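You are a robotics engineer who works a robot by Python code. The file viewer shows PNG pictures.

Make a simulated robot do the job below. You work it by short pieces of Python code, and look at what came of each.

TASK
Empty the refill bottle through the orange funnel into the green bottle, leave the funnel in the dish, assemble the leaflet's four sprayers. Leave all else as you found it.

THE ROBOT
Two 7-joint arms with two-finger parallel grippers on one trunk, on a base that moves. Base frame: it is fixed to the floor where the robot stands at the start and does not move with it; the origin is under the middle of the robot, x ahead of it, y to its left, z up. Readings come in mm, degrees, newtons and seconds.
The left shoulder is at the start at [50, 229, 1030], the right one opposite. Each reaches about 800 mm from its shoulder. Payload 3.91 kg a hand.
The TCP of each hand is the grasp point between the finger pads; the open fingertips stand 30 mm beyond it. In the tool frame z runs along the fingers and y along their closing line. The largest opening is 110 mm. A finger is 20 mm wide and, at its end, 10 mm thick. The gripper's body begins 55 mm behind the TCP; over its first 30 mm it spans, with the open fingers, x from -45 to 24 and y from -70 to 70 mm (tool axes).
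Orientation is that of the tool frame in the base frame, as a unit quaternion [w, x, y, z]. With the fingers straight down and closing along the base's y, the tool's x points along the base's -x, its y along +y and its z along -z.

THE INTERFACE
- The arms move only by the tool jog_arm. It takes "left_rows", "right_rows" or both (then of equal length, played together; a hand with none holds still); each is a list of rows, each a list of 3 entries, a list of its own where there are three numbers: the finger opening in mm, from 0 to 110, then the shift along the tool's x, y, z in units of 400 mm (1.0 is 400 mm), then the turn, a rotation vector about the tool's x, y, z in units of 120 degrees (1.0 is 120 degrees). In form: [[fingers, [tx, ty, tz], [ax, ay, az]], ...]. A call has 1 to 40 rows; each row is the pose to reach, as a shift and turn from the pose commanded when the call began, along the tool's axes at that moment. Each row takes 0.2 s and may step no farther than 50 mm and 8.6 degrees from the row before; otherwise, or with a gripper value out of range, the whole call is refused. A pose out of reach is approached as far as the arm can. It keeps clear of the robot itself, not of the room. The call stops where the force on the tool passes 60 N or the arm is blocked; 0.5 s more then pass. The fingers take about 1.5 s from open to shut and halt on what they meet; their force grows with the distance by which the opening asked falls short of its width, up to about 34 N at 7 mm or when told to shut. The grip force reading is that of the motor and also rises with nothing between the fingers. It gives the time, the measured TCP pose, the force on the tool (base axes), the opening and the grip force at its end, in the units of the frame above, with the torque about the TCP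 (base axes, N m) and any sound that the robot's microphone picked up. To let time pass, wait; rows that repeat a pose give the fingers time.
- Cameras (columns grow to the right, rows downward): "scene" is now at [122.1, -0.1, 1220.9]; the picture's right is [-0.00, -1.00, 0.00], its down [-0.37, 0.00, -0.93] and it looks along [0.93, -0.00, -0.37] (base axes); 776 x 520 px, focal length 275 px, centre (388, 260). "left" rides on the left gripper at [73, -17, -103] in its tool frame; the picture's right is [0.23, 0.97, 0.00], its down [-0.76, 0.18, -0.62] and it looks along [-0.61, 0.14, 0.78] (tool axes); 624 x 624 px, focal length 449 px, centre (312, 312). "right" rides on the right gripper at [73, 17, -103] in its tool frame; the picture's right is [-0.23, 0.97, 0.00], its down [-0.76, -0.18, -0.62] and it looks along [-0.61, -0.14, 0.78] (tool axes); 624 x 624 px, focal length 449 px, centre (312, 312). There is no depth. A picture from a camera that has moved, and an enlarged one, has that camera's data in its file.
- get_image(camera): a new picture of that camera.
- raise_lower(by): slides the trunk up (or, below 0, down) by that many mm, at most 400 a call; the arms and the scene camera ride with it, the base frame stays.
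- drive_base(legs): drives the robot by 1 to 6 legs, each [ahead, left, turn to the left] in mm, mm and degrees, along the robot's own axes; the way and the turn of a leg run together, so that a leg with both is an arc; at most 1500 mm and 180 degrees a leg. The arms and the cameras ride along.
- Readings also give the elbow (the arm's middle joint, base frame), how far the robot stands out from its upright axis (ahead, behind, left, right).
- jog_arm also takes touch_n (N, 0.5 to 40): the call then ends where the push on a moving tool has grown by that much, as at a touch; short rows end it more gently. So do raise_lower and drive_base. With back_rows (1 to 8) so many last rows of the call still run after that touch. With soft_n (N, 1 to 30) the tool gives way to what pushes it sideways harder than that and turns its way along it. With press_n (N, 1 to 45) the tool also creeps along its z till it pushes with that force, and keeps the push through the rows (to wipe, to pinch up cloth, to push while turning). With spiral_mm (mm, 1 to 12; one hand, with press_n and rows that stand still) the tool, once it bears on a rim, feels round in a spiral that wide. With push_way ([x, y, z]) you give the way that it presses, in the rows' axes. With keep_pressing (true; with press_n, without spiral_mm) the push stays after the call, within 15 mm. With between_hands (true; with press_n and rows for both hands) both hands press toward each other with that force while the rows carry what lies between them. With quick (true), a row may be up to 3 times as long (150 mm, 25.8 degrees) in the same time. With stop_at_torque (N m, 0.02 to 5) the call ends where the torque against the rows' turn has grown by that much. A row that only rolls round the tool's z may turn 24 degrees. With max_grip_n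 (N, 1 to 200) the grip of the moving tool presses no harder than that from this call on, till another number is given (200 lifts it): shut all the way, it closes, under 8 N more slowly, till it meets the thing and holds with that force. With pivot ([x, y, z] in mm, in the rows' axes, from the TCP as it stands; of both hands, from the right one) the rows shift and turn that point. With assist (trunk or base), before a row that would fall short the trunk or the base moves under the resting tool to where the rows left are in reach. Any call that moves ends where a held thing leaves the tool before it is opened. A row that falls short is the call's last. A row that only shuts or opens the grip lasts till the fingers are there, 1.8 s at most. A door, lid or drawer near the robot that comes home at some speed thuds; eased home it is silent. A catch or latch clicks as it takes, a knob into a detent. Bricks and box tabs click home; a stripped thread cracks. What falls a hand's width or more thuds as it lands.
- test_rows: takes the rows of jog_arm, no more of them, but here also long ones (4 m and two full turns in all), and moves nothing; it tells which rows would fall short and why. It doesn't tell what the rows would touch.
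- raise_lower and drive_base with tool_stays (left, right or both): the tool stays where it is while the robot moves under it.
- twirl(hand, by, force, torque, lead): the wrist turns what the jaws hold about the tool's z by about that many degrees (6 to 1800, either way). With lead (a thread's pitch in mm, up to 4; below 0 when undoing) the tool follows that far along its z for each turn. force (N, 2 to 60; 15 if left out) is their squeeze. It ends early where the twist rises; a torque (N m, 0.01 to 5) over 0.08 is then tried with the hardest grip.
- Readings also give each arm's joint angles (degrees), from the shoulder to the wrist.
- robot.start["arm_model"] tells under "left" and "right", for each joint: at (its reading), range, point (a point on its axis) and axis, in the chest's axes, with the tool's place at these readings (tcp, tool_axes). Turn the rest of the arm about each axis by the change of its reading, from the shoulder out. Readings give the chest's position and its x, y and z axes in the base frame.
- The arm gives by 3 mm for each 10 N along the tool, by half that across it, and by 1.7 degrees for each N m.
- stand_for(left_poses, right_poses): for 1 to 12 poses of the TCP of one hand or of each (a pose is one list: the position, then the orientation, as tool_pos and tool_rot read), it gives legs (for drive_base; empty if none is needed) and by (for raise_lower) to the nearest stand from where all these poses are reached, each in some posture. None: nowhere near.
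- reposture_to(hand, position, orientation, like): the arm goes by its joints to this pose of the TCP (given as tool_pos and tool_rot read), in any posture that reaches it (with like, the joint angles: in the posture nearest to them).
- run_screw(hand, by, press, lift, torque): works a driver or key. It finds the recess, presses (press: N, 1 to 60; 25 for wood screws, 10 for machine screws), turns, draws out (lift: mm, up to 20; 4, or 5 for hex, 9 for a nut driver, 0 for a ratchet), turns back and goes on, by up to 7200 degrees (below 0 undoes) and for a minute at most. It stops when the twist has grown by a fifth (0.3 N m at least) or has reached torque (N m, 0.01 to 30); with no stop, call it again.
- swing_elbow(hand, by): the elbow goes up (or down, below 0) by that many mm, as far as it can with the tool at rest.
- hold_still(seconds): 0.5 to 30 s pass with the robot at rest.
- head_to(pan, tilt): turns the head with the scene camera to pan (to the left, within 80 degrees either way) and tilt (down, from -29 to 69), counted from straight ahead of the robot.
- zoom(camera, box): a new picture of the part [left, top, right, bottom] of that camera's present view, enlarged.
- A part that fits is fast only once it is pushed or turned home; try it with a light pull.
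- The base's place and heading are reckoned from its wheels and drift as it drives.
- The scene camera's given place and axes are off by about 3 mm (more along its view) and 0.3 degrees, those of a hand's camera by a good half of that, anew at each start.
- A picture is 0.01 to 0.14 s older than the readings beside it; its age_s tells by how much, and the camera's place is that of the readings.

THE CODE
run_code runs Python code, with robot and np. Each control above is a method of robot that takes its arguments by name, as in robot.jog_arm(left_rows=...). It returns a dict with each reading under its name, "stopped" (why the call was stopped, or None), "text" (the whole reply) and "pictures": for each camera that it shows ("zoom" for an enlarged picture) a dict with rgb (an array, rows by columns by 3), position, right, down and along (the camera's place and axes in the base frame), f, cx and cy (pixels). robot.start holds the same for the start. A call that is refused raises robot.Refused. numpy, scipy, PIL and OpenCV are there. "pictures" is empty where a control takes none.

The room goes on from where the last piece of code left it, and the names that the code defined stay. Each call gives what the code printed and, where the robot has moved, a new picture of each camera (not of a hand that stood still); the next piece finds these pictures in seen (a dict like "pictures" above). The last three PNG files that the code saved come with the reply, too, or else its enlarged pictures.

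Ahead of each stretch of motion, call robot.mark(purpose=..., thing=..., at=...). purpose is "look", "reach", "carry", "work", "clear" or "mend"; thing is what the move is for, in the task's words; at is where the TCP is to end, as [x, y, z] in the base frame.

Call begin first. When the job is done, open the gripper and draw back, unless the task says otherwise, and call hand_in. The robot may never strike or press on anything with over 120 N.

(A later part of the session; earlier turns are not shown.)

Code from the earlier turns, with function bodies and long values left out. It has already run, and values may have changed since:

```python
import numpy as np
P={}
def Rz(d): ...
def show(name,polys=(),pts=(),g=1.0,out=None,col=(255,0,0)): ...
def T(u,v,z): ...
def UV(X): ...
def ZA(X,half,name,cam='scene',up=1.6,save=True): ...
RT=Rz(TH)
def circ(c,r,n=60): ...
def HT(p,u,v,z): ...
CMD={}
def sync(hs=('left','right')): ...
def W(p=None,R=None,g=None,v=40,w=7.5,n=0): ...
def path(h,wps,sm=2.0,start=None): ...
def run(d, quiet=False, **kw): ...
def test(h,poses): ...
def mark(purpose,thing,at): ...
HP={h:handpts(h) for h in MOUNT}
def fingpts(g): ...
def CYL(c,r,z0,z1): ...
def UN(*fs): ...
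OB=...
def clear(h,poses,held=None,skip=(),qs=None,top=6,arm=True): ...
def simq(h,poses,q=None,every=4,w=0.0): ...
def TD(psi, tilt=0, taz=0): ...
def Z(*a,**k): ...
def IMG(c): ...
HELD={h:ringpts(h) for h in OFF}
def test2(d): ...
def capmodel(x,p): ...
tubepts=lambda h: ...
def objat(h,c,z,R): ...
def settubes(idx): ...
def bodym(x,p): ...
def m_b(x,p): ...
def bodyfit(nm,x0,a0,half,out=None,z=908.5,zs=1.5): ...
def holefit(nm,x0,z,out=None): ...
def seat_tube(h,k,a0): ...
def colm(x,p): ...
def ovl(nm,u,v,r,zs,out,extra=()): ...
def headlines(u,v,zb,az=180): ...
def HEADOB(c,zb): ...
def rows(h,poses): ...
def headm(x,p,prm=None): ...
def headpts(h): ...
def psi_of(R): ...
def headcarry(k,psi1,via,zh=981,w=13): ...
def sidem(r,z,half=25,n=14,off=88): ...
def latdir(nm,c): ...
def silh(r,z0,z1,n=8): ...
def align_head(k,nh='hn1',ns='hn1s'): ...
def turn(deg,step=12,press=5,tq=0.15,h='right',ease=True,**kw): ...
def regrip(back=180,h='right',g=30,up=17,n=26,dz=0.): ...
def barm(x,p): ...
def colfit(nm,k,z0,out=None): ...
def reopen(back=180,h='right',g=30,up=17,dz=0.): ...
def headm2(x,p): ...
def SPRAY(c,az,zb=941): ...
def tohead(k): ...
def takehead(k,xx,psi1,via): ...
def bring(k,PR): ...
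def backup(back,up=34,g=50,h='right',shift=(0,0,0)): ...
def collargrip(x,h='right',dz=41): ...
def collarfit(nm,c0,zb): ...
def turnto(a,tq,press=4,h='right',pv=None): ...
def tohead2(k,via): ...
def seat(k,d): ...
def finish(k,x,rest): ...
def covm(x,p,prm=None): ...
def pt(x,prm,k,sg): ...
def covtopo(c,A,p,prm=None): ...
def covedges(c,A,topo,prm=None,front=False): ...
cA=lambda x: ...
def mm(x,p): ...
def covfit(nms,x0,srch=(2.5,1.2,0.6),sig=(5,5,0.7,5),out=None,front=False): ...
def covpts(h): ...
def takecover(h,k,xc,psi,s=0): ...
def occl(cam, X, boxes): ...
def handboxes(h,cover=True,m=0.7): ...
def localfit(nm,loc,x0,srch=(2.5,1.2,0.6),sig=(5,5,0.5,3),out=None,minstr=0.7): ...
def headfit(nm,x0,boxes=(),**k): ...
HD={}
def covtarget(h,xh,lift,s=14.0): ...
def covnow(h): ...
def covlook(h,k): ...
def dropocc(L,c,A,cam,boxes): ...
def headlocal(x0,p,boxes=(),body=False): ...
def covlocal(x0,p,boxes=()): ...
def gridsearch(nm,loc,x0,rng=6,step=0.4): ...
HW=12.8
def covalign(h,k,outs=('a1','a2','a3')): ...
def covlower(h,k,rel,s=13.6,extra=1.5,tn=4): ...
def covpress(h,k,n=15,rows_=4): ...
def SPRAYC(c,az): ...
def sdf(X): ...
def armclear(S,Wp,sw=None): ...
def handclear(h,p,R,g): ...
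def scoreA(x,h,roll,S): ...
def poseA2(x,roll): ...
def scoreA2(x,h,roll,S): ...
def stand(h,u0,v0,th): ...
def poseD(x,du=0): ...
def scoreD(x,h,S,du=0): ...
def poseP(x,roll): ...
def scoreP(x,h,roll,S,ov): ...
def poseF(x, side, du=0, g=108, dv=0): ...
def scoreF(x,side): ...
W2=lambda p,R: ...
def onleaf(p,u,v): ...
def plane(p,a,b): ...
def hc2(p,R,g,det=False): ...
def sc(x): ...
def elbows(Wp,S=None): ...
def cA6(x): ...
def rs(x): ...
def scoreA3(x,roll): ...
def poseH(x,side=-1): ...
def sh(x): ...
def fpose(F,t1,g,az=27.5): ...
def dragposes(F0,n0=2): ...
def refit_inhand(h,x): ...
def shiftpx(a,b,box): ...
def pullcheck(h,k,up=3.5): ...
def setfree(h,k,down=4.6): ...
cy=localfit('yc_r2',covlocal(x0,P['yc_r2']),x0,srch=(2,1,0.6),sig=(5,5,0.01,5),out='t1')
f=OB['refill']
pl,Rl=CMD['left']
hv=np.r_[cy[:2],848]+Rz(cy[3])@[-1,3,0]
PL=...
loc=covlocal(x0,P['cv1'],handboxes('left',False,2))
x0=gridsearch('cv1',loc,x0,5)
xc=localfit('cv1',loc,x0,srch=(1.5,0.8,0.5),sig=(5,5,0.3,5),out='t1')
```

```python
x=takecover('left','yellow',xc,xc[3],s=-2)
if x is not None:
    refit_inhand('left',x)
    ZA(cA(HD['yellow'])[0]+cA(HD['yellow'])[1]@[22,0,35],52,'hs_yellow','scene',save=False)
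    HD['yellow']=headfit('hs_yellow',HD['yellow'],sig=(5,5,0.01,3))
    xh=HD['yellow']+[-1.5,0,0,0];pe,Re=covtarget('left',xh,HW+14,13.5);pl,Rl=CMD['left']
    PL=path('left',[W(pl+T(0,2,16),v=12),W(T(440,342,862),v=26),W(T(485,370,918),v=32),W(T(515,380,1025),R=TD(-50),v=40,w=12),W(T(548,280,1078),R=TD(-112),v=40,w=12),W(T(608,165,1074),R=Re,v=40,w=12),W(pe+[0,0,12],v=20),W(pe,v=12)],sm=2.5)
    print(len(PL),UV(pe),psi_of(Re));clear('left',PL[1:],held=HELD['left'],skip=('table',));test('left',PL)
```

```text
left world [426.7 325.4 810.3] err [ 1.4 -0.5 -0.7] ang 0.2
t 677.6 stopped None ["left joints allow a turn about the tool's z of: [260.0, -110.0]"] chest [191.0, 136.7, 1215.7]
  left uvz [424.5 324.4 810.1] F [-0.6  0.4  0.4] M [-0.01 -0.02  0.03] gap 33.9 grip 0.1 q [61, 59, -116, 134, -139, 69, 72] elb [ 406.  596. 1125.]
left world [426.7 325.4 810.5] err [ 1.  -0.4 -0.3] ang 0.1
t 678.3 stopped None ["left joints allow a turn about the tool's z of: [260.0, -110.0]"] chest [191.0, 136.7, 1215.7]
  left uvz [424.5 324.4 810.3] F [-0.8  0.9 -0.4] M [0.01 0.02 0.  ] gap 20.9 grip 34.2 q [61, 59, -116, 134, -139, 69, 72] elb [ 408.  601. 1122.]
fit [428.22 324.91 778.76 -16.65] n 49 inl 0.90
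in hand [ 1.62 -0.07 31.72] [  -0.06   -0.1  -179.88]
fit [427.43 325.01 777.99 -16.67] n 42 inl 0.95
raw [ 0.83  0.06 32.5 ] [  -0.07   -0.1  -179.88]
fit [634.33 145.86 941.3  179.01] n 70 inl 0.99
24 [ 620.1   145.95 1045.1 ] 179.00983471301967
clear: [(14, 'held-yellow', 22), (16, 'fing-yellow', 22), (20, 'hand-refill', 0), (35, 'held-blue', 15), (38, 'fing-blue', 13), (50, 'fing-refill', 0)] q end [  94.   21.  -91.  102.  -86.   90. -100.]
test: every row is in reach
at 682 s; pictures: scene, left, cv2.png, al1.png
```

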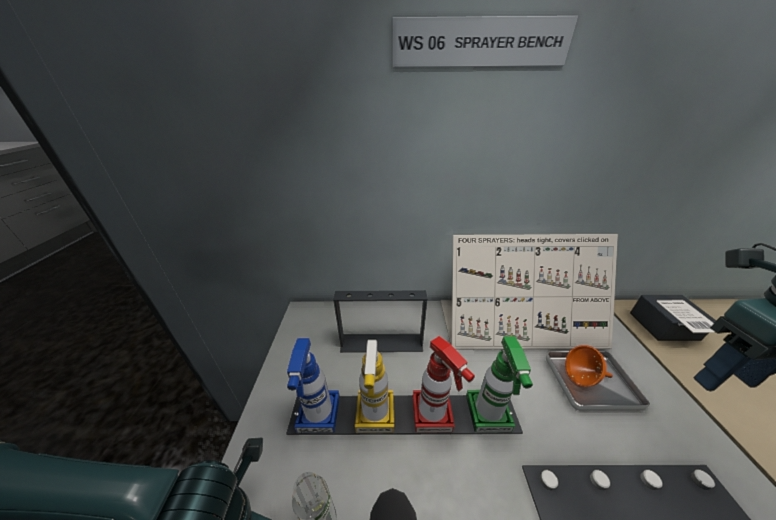

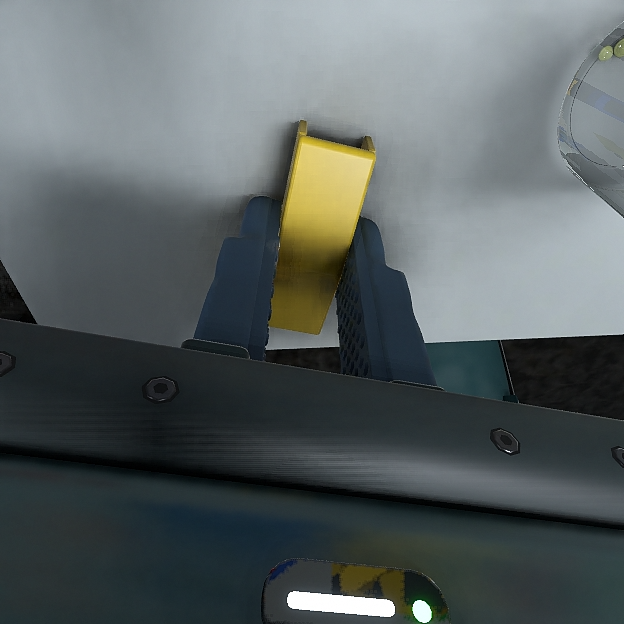

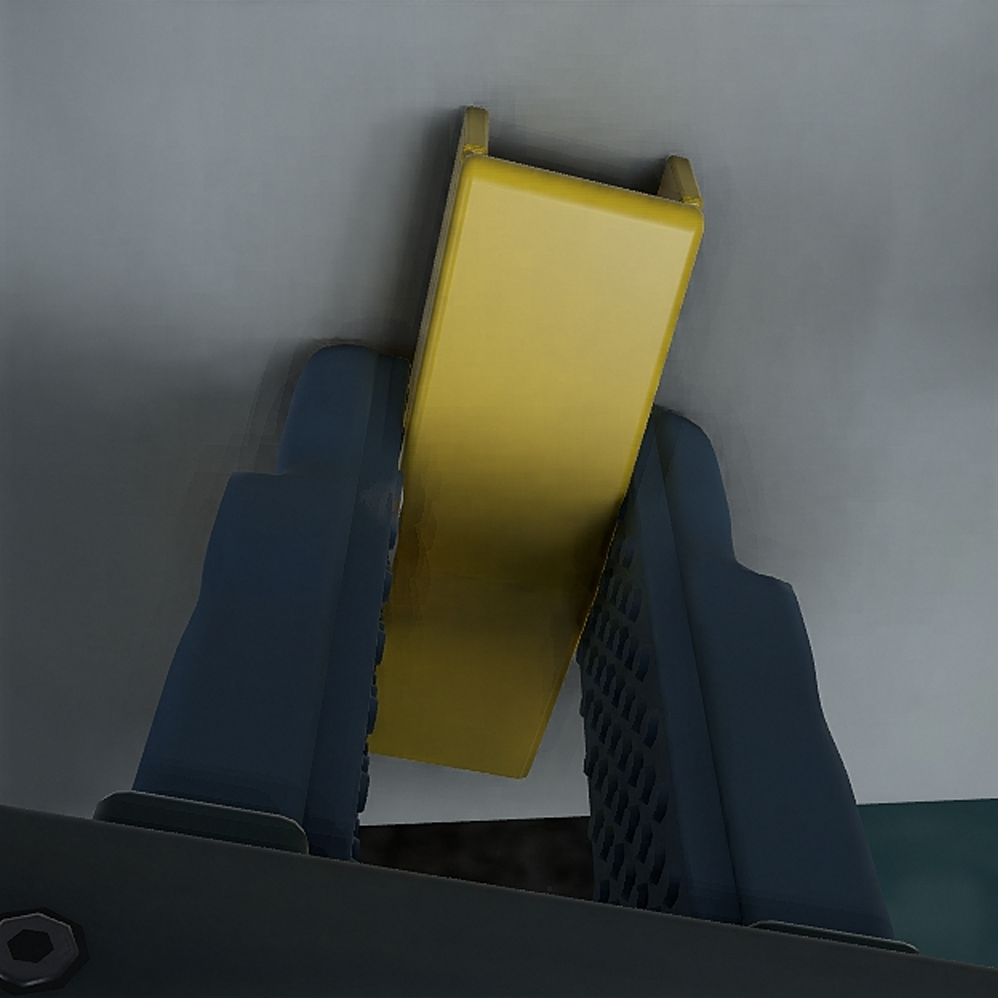

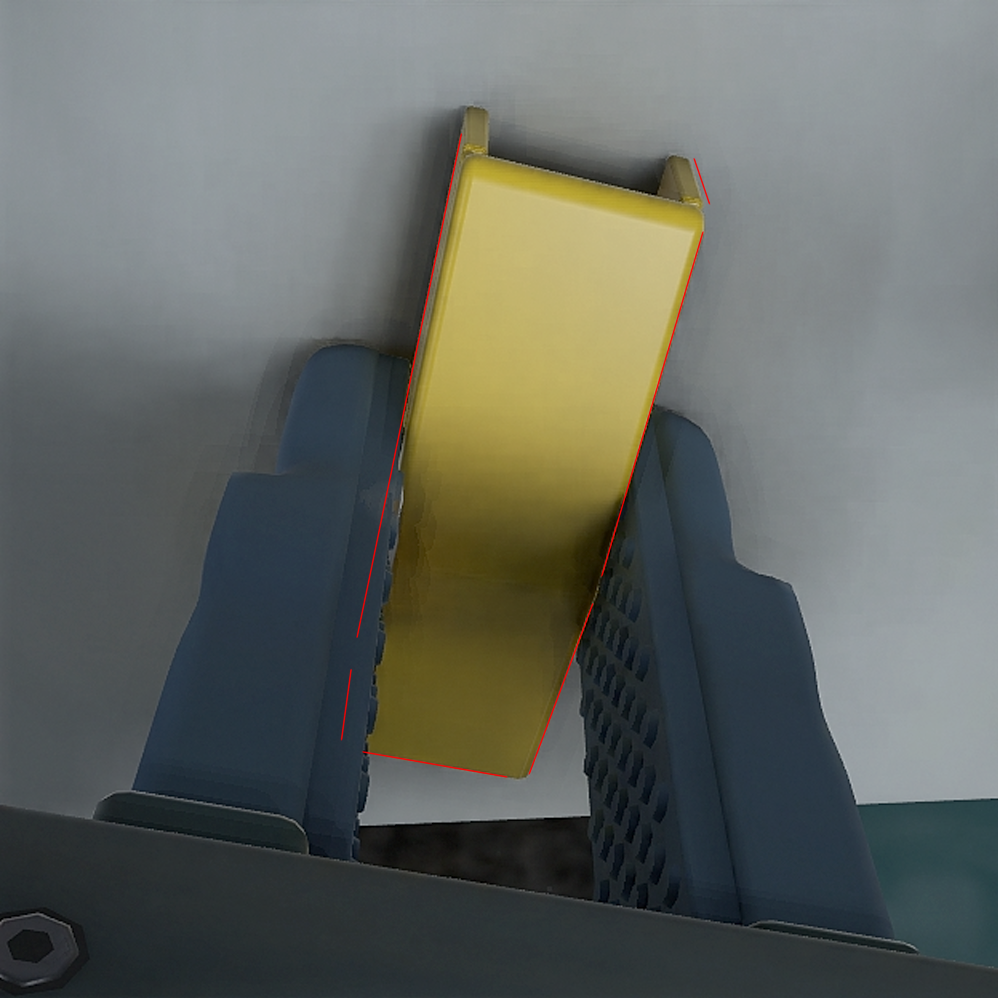

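```python
mark('carry','yellow cover',pe)
r=run({'left':PL},quick=True)
c,A=cA(HD['yellow']);ZA(c+A@[32,0,58],44,'pl_h','left');ZA(c+A@[30,0,62],48,'pl_s','scene');print(covnow('left'))
```

```text
left world [ 620.9  146.2 1046.6] err [0.8 0.2 1.5] ang 0.1
t 687.5 stopped None ["left joints allow a turn about the tool's z of: [70.0, -270.0]"] chest [192.1, 136.4, 1212.6]
  left uvz [ 619.9  146.9 1046.9] F [ 0.2  1.2 -0.2] M [-0.02  0.02  0.02] gap 20.8 grip 33.7 q [95, 21, -91, 102, -86, 90, -100] elb [ 549.  439. 1236.]
[ 620.1   146.34 1014.22  179.  ]
at 690 s; pictures: scene, left, pl_h.png, pl_s.png
```

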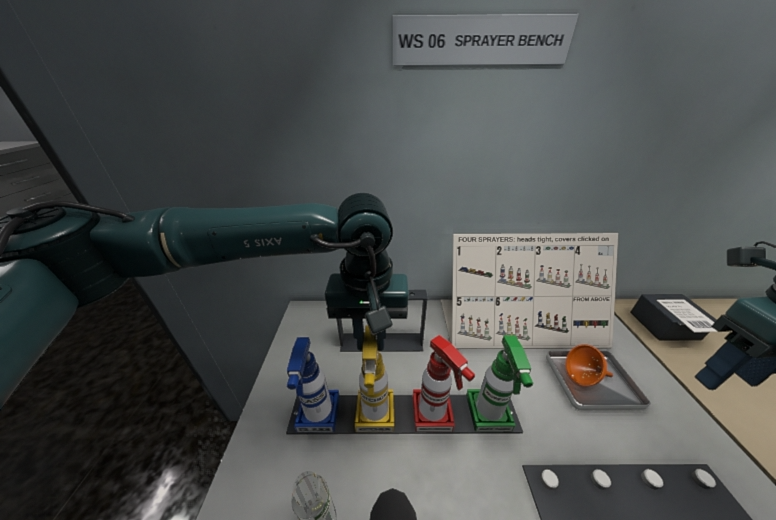

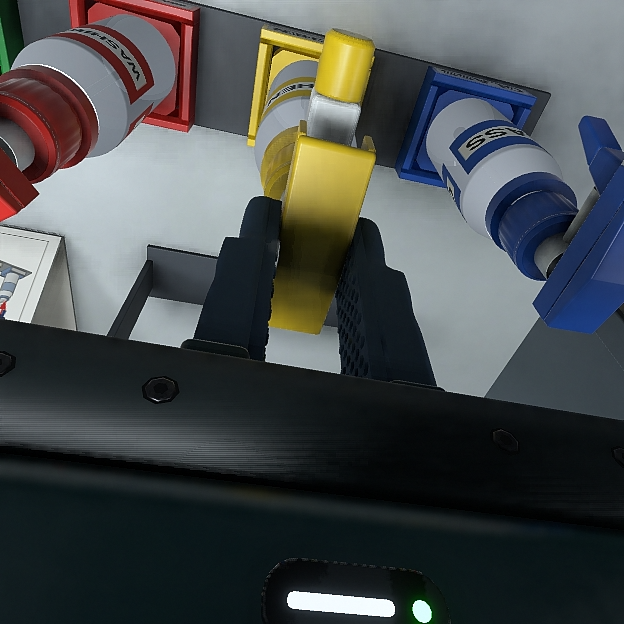

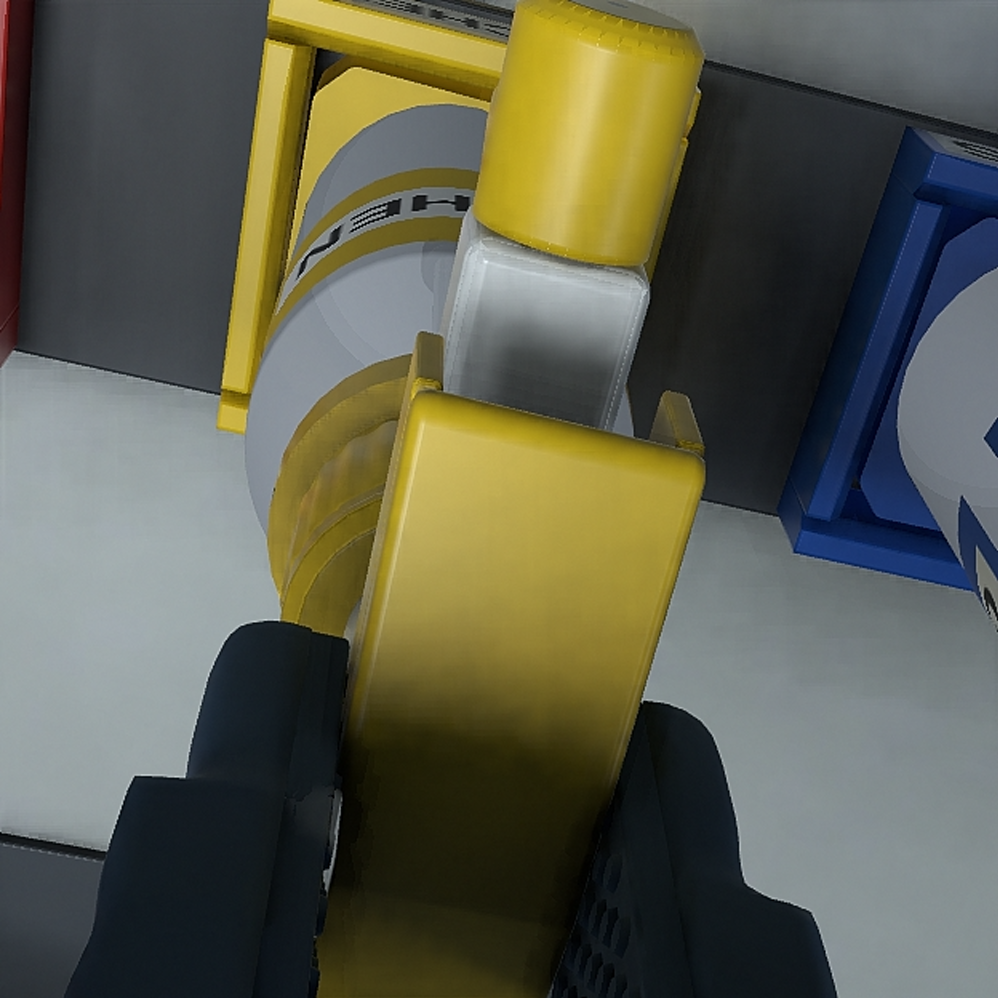

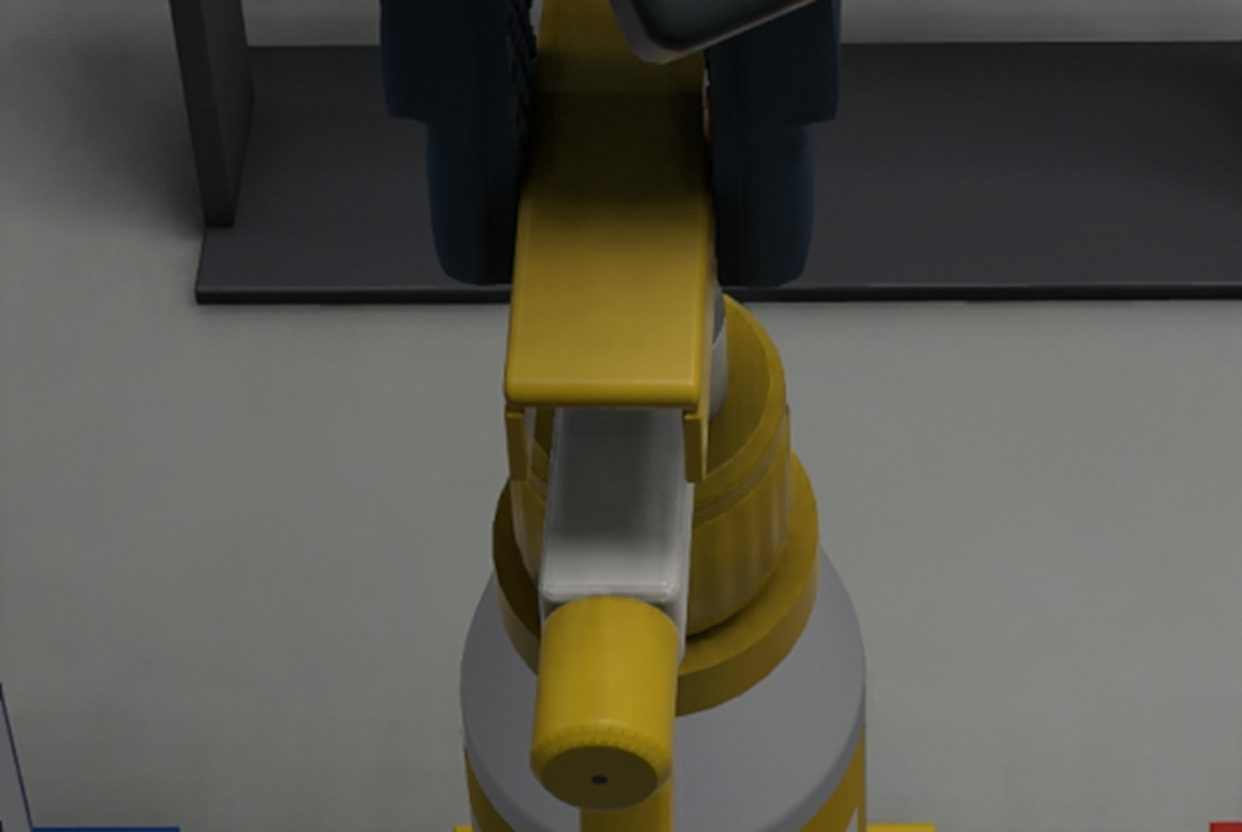

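```python
xc=covnow('left');B=handboxes('left');B0=handboxes('left',cover=False);x0=HD['yellow'].copy();zt=941.3+57.0
def inhead(X,xh): return (Rz(xh[3]).T@(X-[xh[0],xh[1],941.3])).round(1)
print('scene: bar front top corners',[inhead(HT('pl_s',u,v,zt-0.5),x0) for u,v in ((548,597),(669,598))])
fh=[HT('pl_h',u,v,zt-0.5) for u,v in ((486,243),(641,278))];print('hand: ',[inhead(X,x0) for X in fh])
x2=gridsearch('pl_s',covlocal(xc,P['pl_s'],B0),xc,5);cs=localfit('pl_s',covlocal(x2,P['pl_s'],B0),x2,srch=(1,0.6),sig=(5,5,0.01,0.5),out='a2')
hs=localfit('pl_s',headlocal(x0,P['pl_s'],B),x0,srch=(1,0.6),sig=(0.3,5,0.01,0.2),out='a3')
loc=headlocal(x0,P['pl_h'],B,body=True);x1=gridsearch('pl_h',loc,x0,4);hh_=localfit('pl_h',headlocal(x1,P['pl_h'],B,body=True),x1,srch=(1,0.6),sig=(5,5,0.01,0.1),out='a1')
rel=lambda hd,cv:np.r_[(Rz(hd[3]).T@np.r_[cv[:2]-hd[:2],0])[:2],(cv[3]-hd[3]+180)%360-180].round(2)
print('hand',rel(hh_,xc),'scene',rel(hs,cs),'hand, cover vs scene-head',rel(x0,xc))
```

```text
scene: bar front top corners [array([49.5, -6.9, 56.5]), array([49.5,  6.7, 56.5])]
hand:  [array([51.7,  6. , 56.5]), array([52. , -7.1, 56.5])]
fit [ 621.82  146.02 1014.22  179.13] n 34 inl 0.91
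fit [634.33 145.83 941.3  178.99] n 13 inl 1.00
fit [630.06 146.33 941.3  179.03] n 17 inl 1.00
hand [ 9.96  0.15 -0.03] scene [12.51  0.03  0.14] hand, cover vs scene-head [14.24 -0.24 -0.01]
at 692 s; pictures: a2.png, a3.png, a1.png
```

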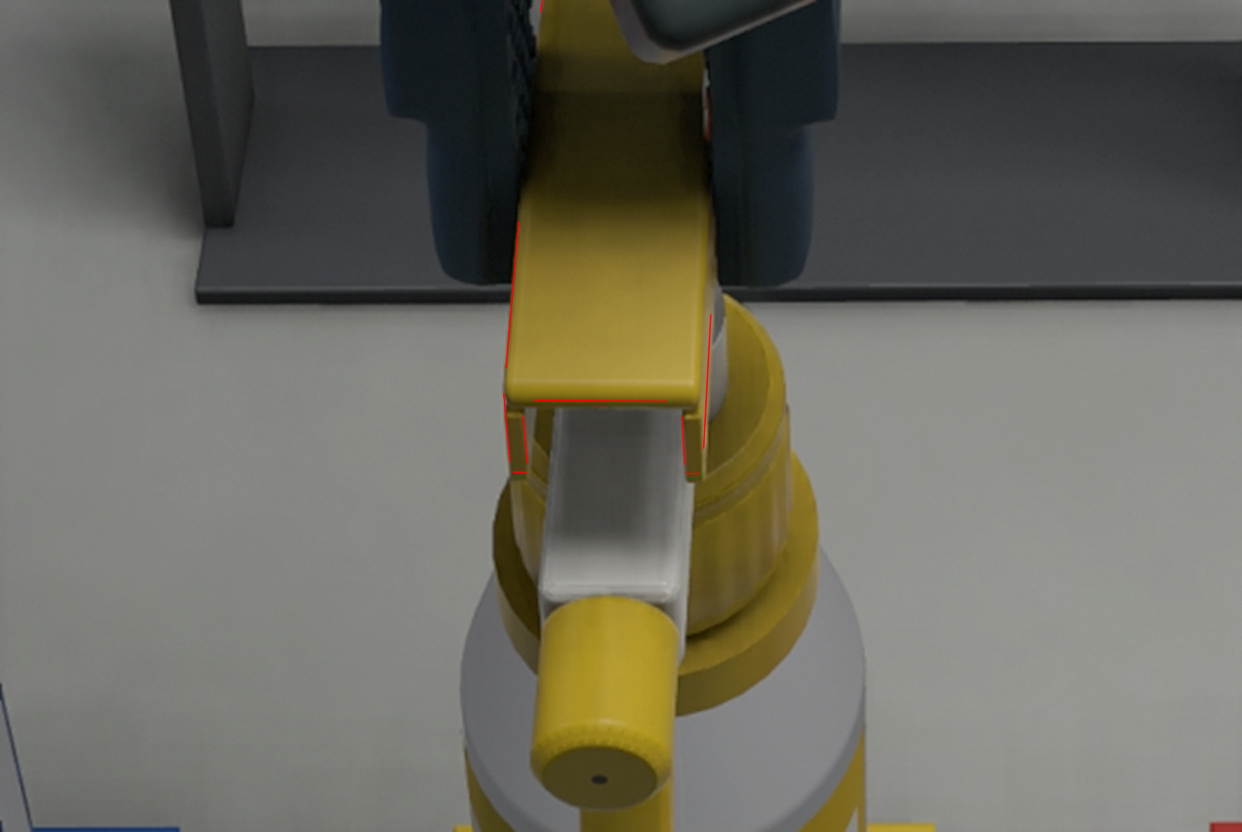

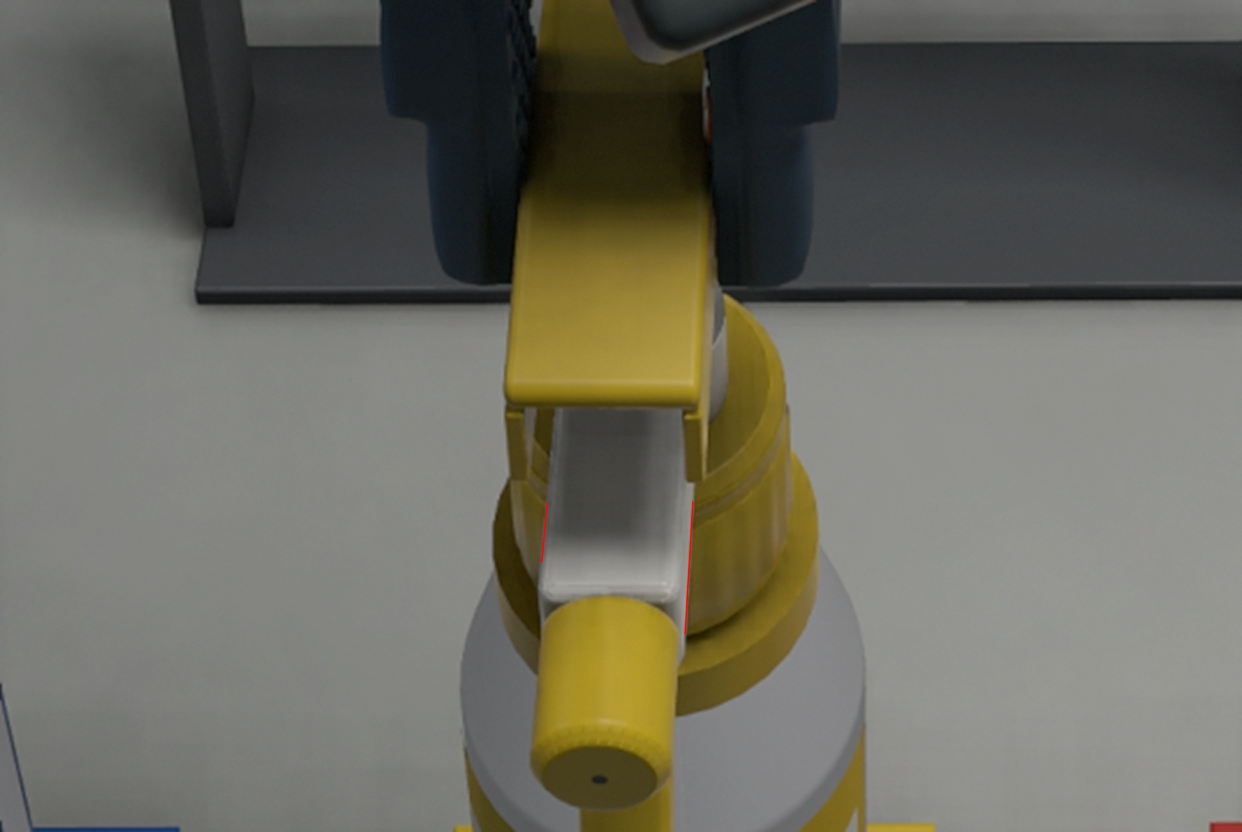

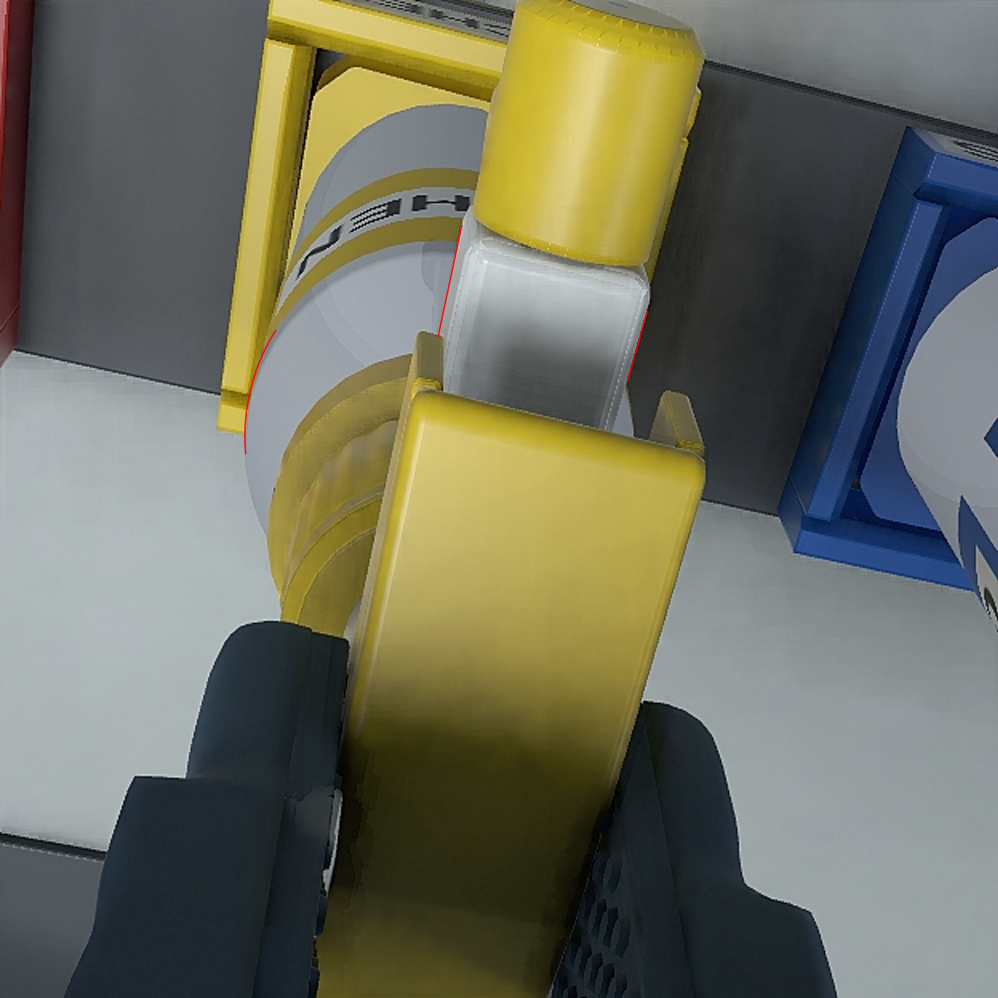

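```python
r=covlower('left','yellow',[12.5,0.1,0.0],s=13.5,extra=2.5)
c,A=cA(HD['yellow']);ZA(c+A@[32,0,58],44,'pl_h','left');ZA(c+A@[30,0,55],48,'pl_s','scene')
if 'heard: snap' in r['text']: pullcheck('left','yellow',3.5)
```

```text
left world [ 620.   145.8 1021.3] err [ 0.1 -0.5  5.5] ang 0.1
t 697.3 stopped stopped in row 11 (left hand): the force on the tool changed by as much as was asked; the commanded pose now lies on the row's line, as far along as the tool got ["left joints allow a turn about the tool's z of: [70.0, -270.0]", 'heard: snap', "stopped in row 11 (left hand): the force on the tool changed by as much as was asked; the commanded pose now lies on the row's line, as far along as the tool got"] chest [192.0, 136.4, 1212.6]
  left uvz [ 618.2  145.1 1021.1] F [-0.6 -0.5  1. ] M [-0.   -0.01  0.  ] gap 20.8 grip 34.5 q [92, 21, -93, 102, -89, 88, -100] elb [ 551.  437. 1223.]
cover [619.25 145.99 988.82 179.  ] above seat 3.0
cover [619.2  145.99 988.87 179.  ]
t 702.2 stopped None ["left joints allow a turn about the tool's z of: [70.0, -270.0]"] chest [192.1, 136.4, 1212.6]
  left uvz [ 619.1  145.9 1023.4] F [ 1.2  0.4 -1.2] M [ 0.02 -0.01 -0.02] gap 20.8 grip 33.9 q [92, 21, -93, 102, -88, 88, -100] elb [ 552.  438. 1223.]
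hand rose 1.5 label moved px (-2, np.int64(-17), 0.99) expected [-0. -6.]
at 704 s; pictures: scene, left, pl_h.png, pl_s.png, pull1.png
```

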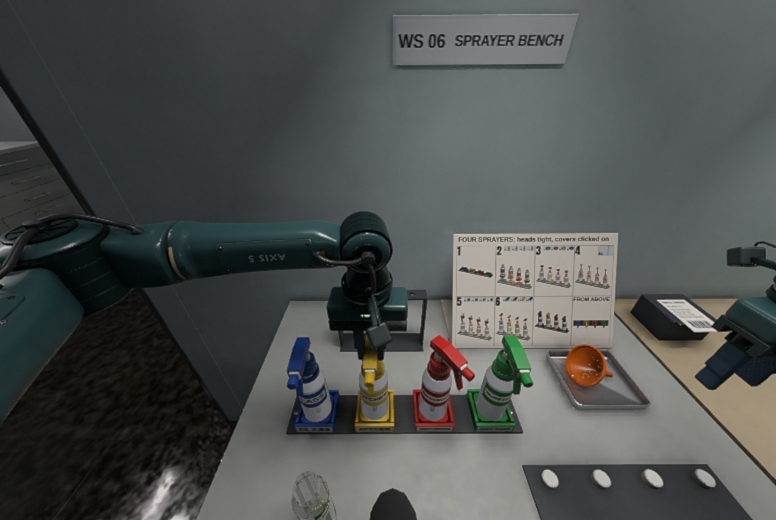

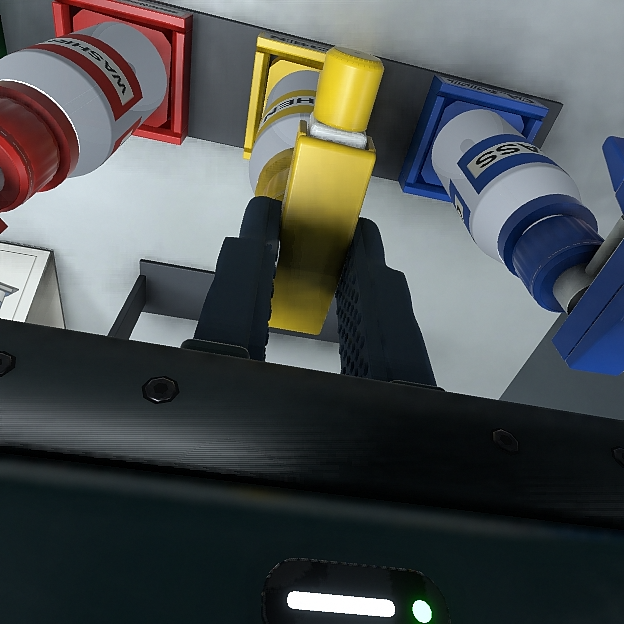

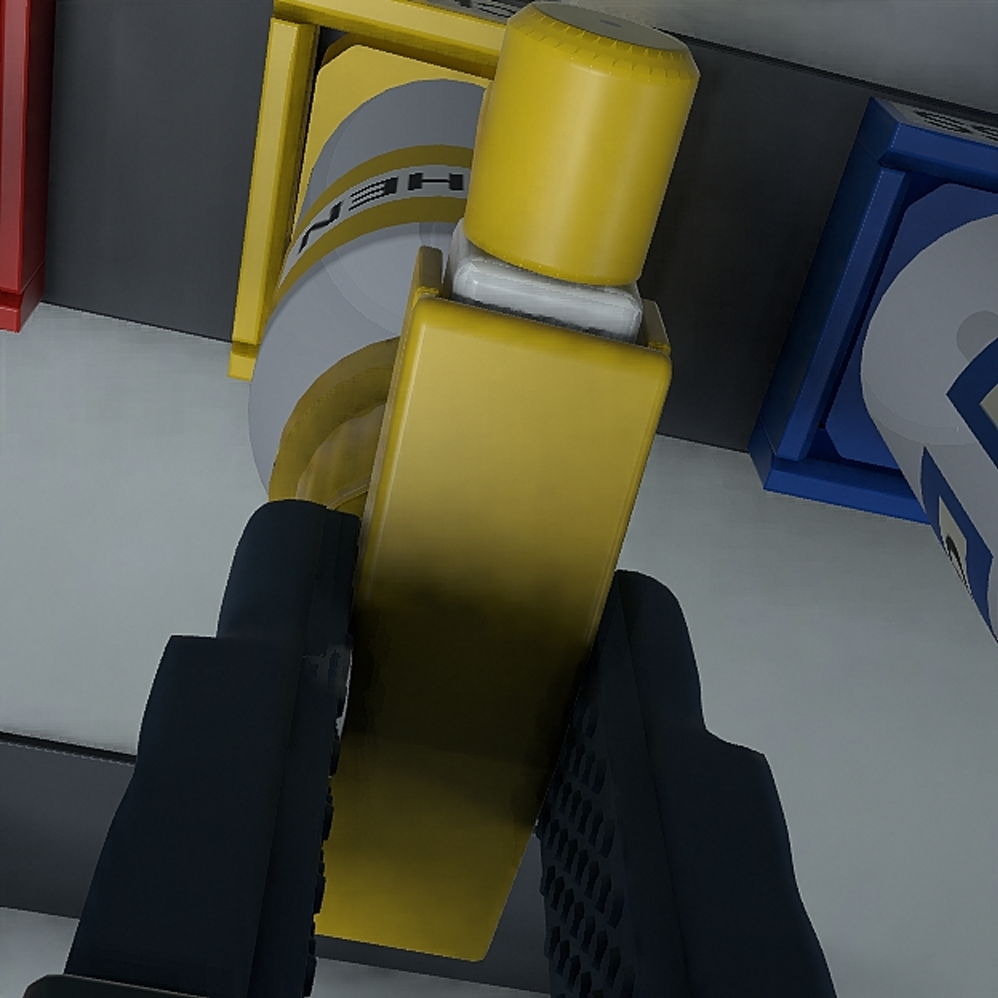

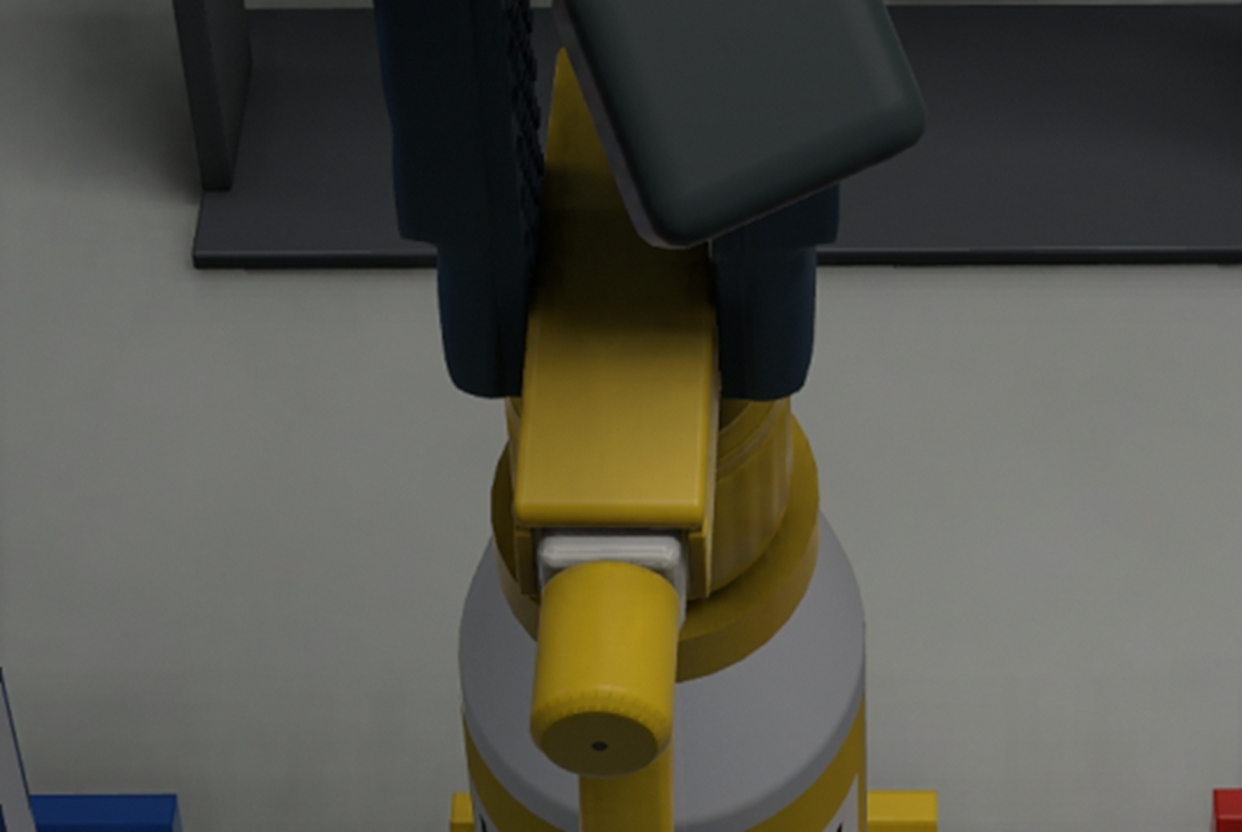

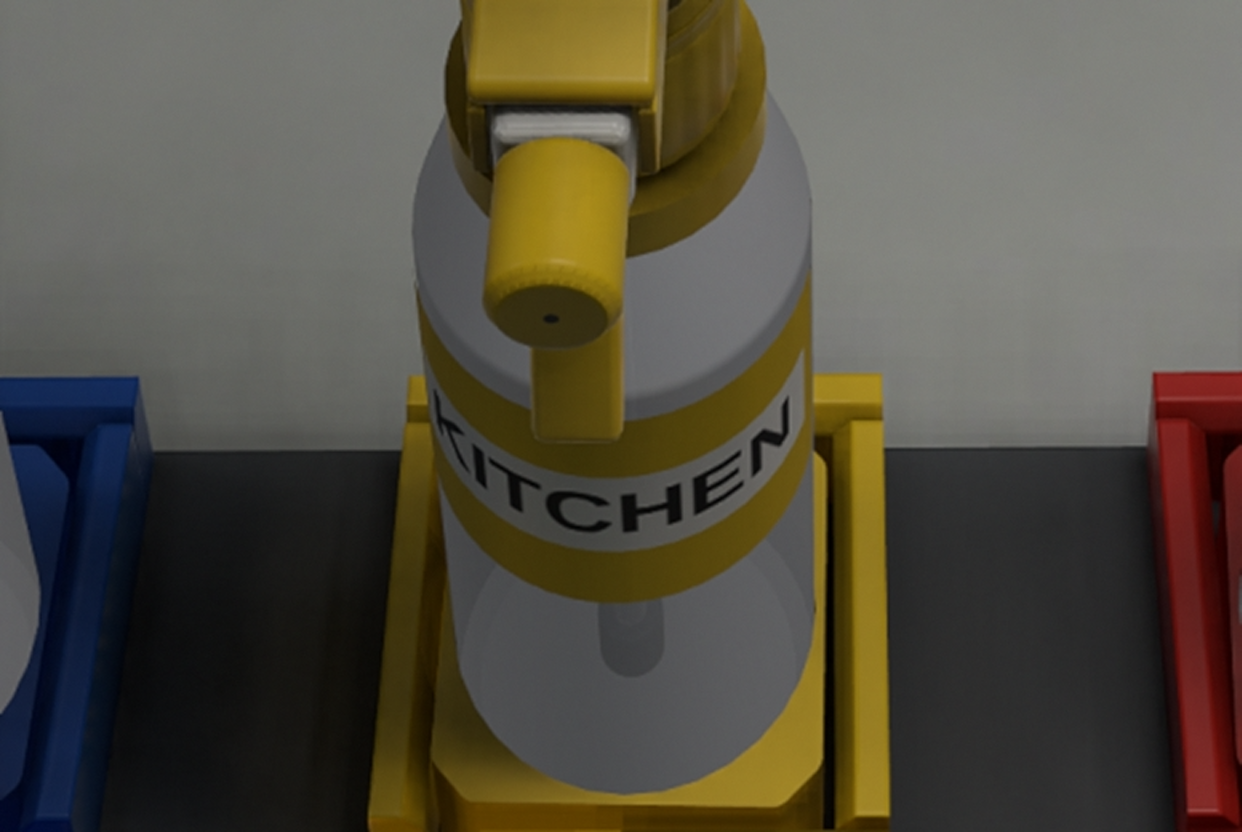

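```python
setfree('left','yellow',3.3);sync(('left',))
pl,Rl=CMD['left']
PL=path('left',[W(pl+[0,0,10],v=10),W(pl+[0,0,62],v=28),W(T(560,460,1090),g=50,v=42)],sm=2.5)
print([UV(p_).round(0) for p_,_,_ in PL[:5]]);clear('left',PL[4:]);t=test('left',PL)
ok=all(np.linalg.norm((p_-PL[0][0])[:2])<3 or p_[2]>1052 for p_,R_,g_ in PL)
if ok and 'every row' in str(t):
    mark('clear','yellow cover',PL[-1][0]);r=run({'left':PL})
    Z([275,325,415,440],'fin1','scene');Z([405,325,545,440],'fin2','scene');Z([535,330,665,420],'fin3','scene')
```

```text
t 704.5 stopped None ["left joints allow a turn about the tool's z of: [70.0, -270.0]"] chest [192.2, 136.4, 1212.6]
  left uvz [ 617.1  145.7 1021.2] F [-0.2  0.5 -0.6] M [-0.03  0.01  0.03] gap 20.8 grip 33.7 q [92, 21, -93, 102, -89, 88, -100] elb [ 551.  437. 1224.]
left world [ 619.1  145.4 1020.3] err [0.  0.  0.1] ang 0.0
t 705.2 stopped None ["left joints allow a turn about the tool's z of: [70.0, -270.0]"] chest [192.1, 136.4, 1212.6]
  left uvz [ 617.1  145.7 1021.2] F [ 0.4  0.1 -0.5] M [-0.04 -0.02  0.  ] gap 36.7 grip 0.2 q [92, 21, -93, 102, -89, 88, -100] elb [ 551.  437. 1224.]
[array([ 619.,  145., 1022.]), array([ 619.,  145., 1032.]), array([ 619.,  146., 1052.]), array([ 617.,  157., 1072.]), array([ 612.,  183., 1082.])]
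clear: [(43, 'fing-yellow', 0), (45, 'fing-blue', 1), (117, 'fing-red', 0), (128, 'hand-yellow', 0), (129, 'hand-blue', 0), (150, 'hand-red', 0)] q end [  99.   80.  -86.  122.  -82.  100. -138.]
test: every row is in reach
left world [ 559.6  459.5 1091.4] err [-0.4 -0.5  1.4] ang 0.4
t 709.0 stopped None ["left joints allow a turn about the tool's z of: [30.0, -310.0]"] chest [191.2, 137.4, 1214.7]
  left uvz [ 557.5  458.8 1091.7] F [-0.3  0.2 -0.2] M [-0.02  0.01 -0.04] gap 49.4 grip 0.1 q [96, 80, -83, 123, -82, 101, -138] elb [ 329.  649. 1225.]
at 711 s; pictures: scene, left, fin1.png, fin2.png, fin3.png
```

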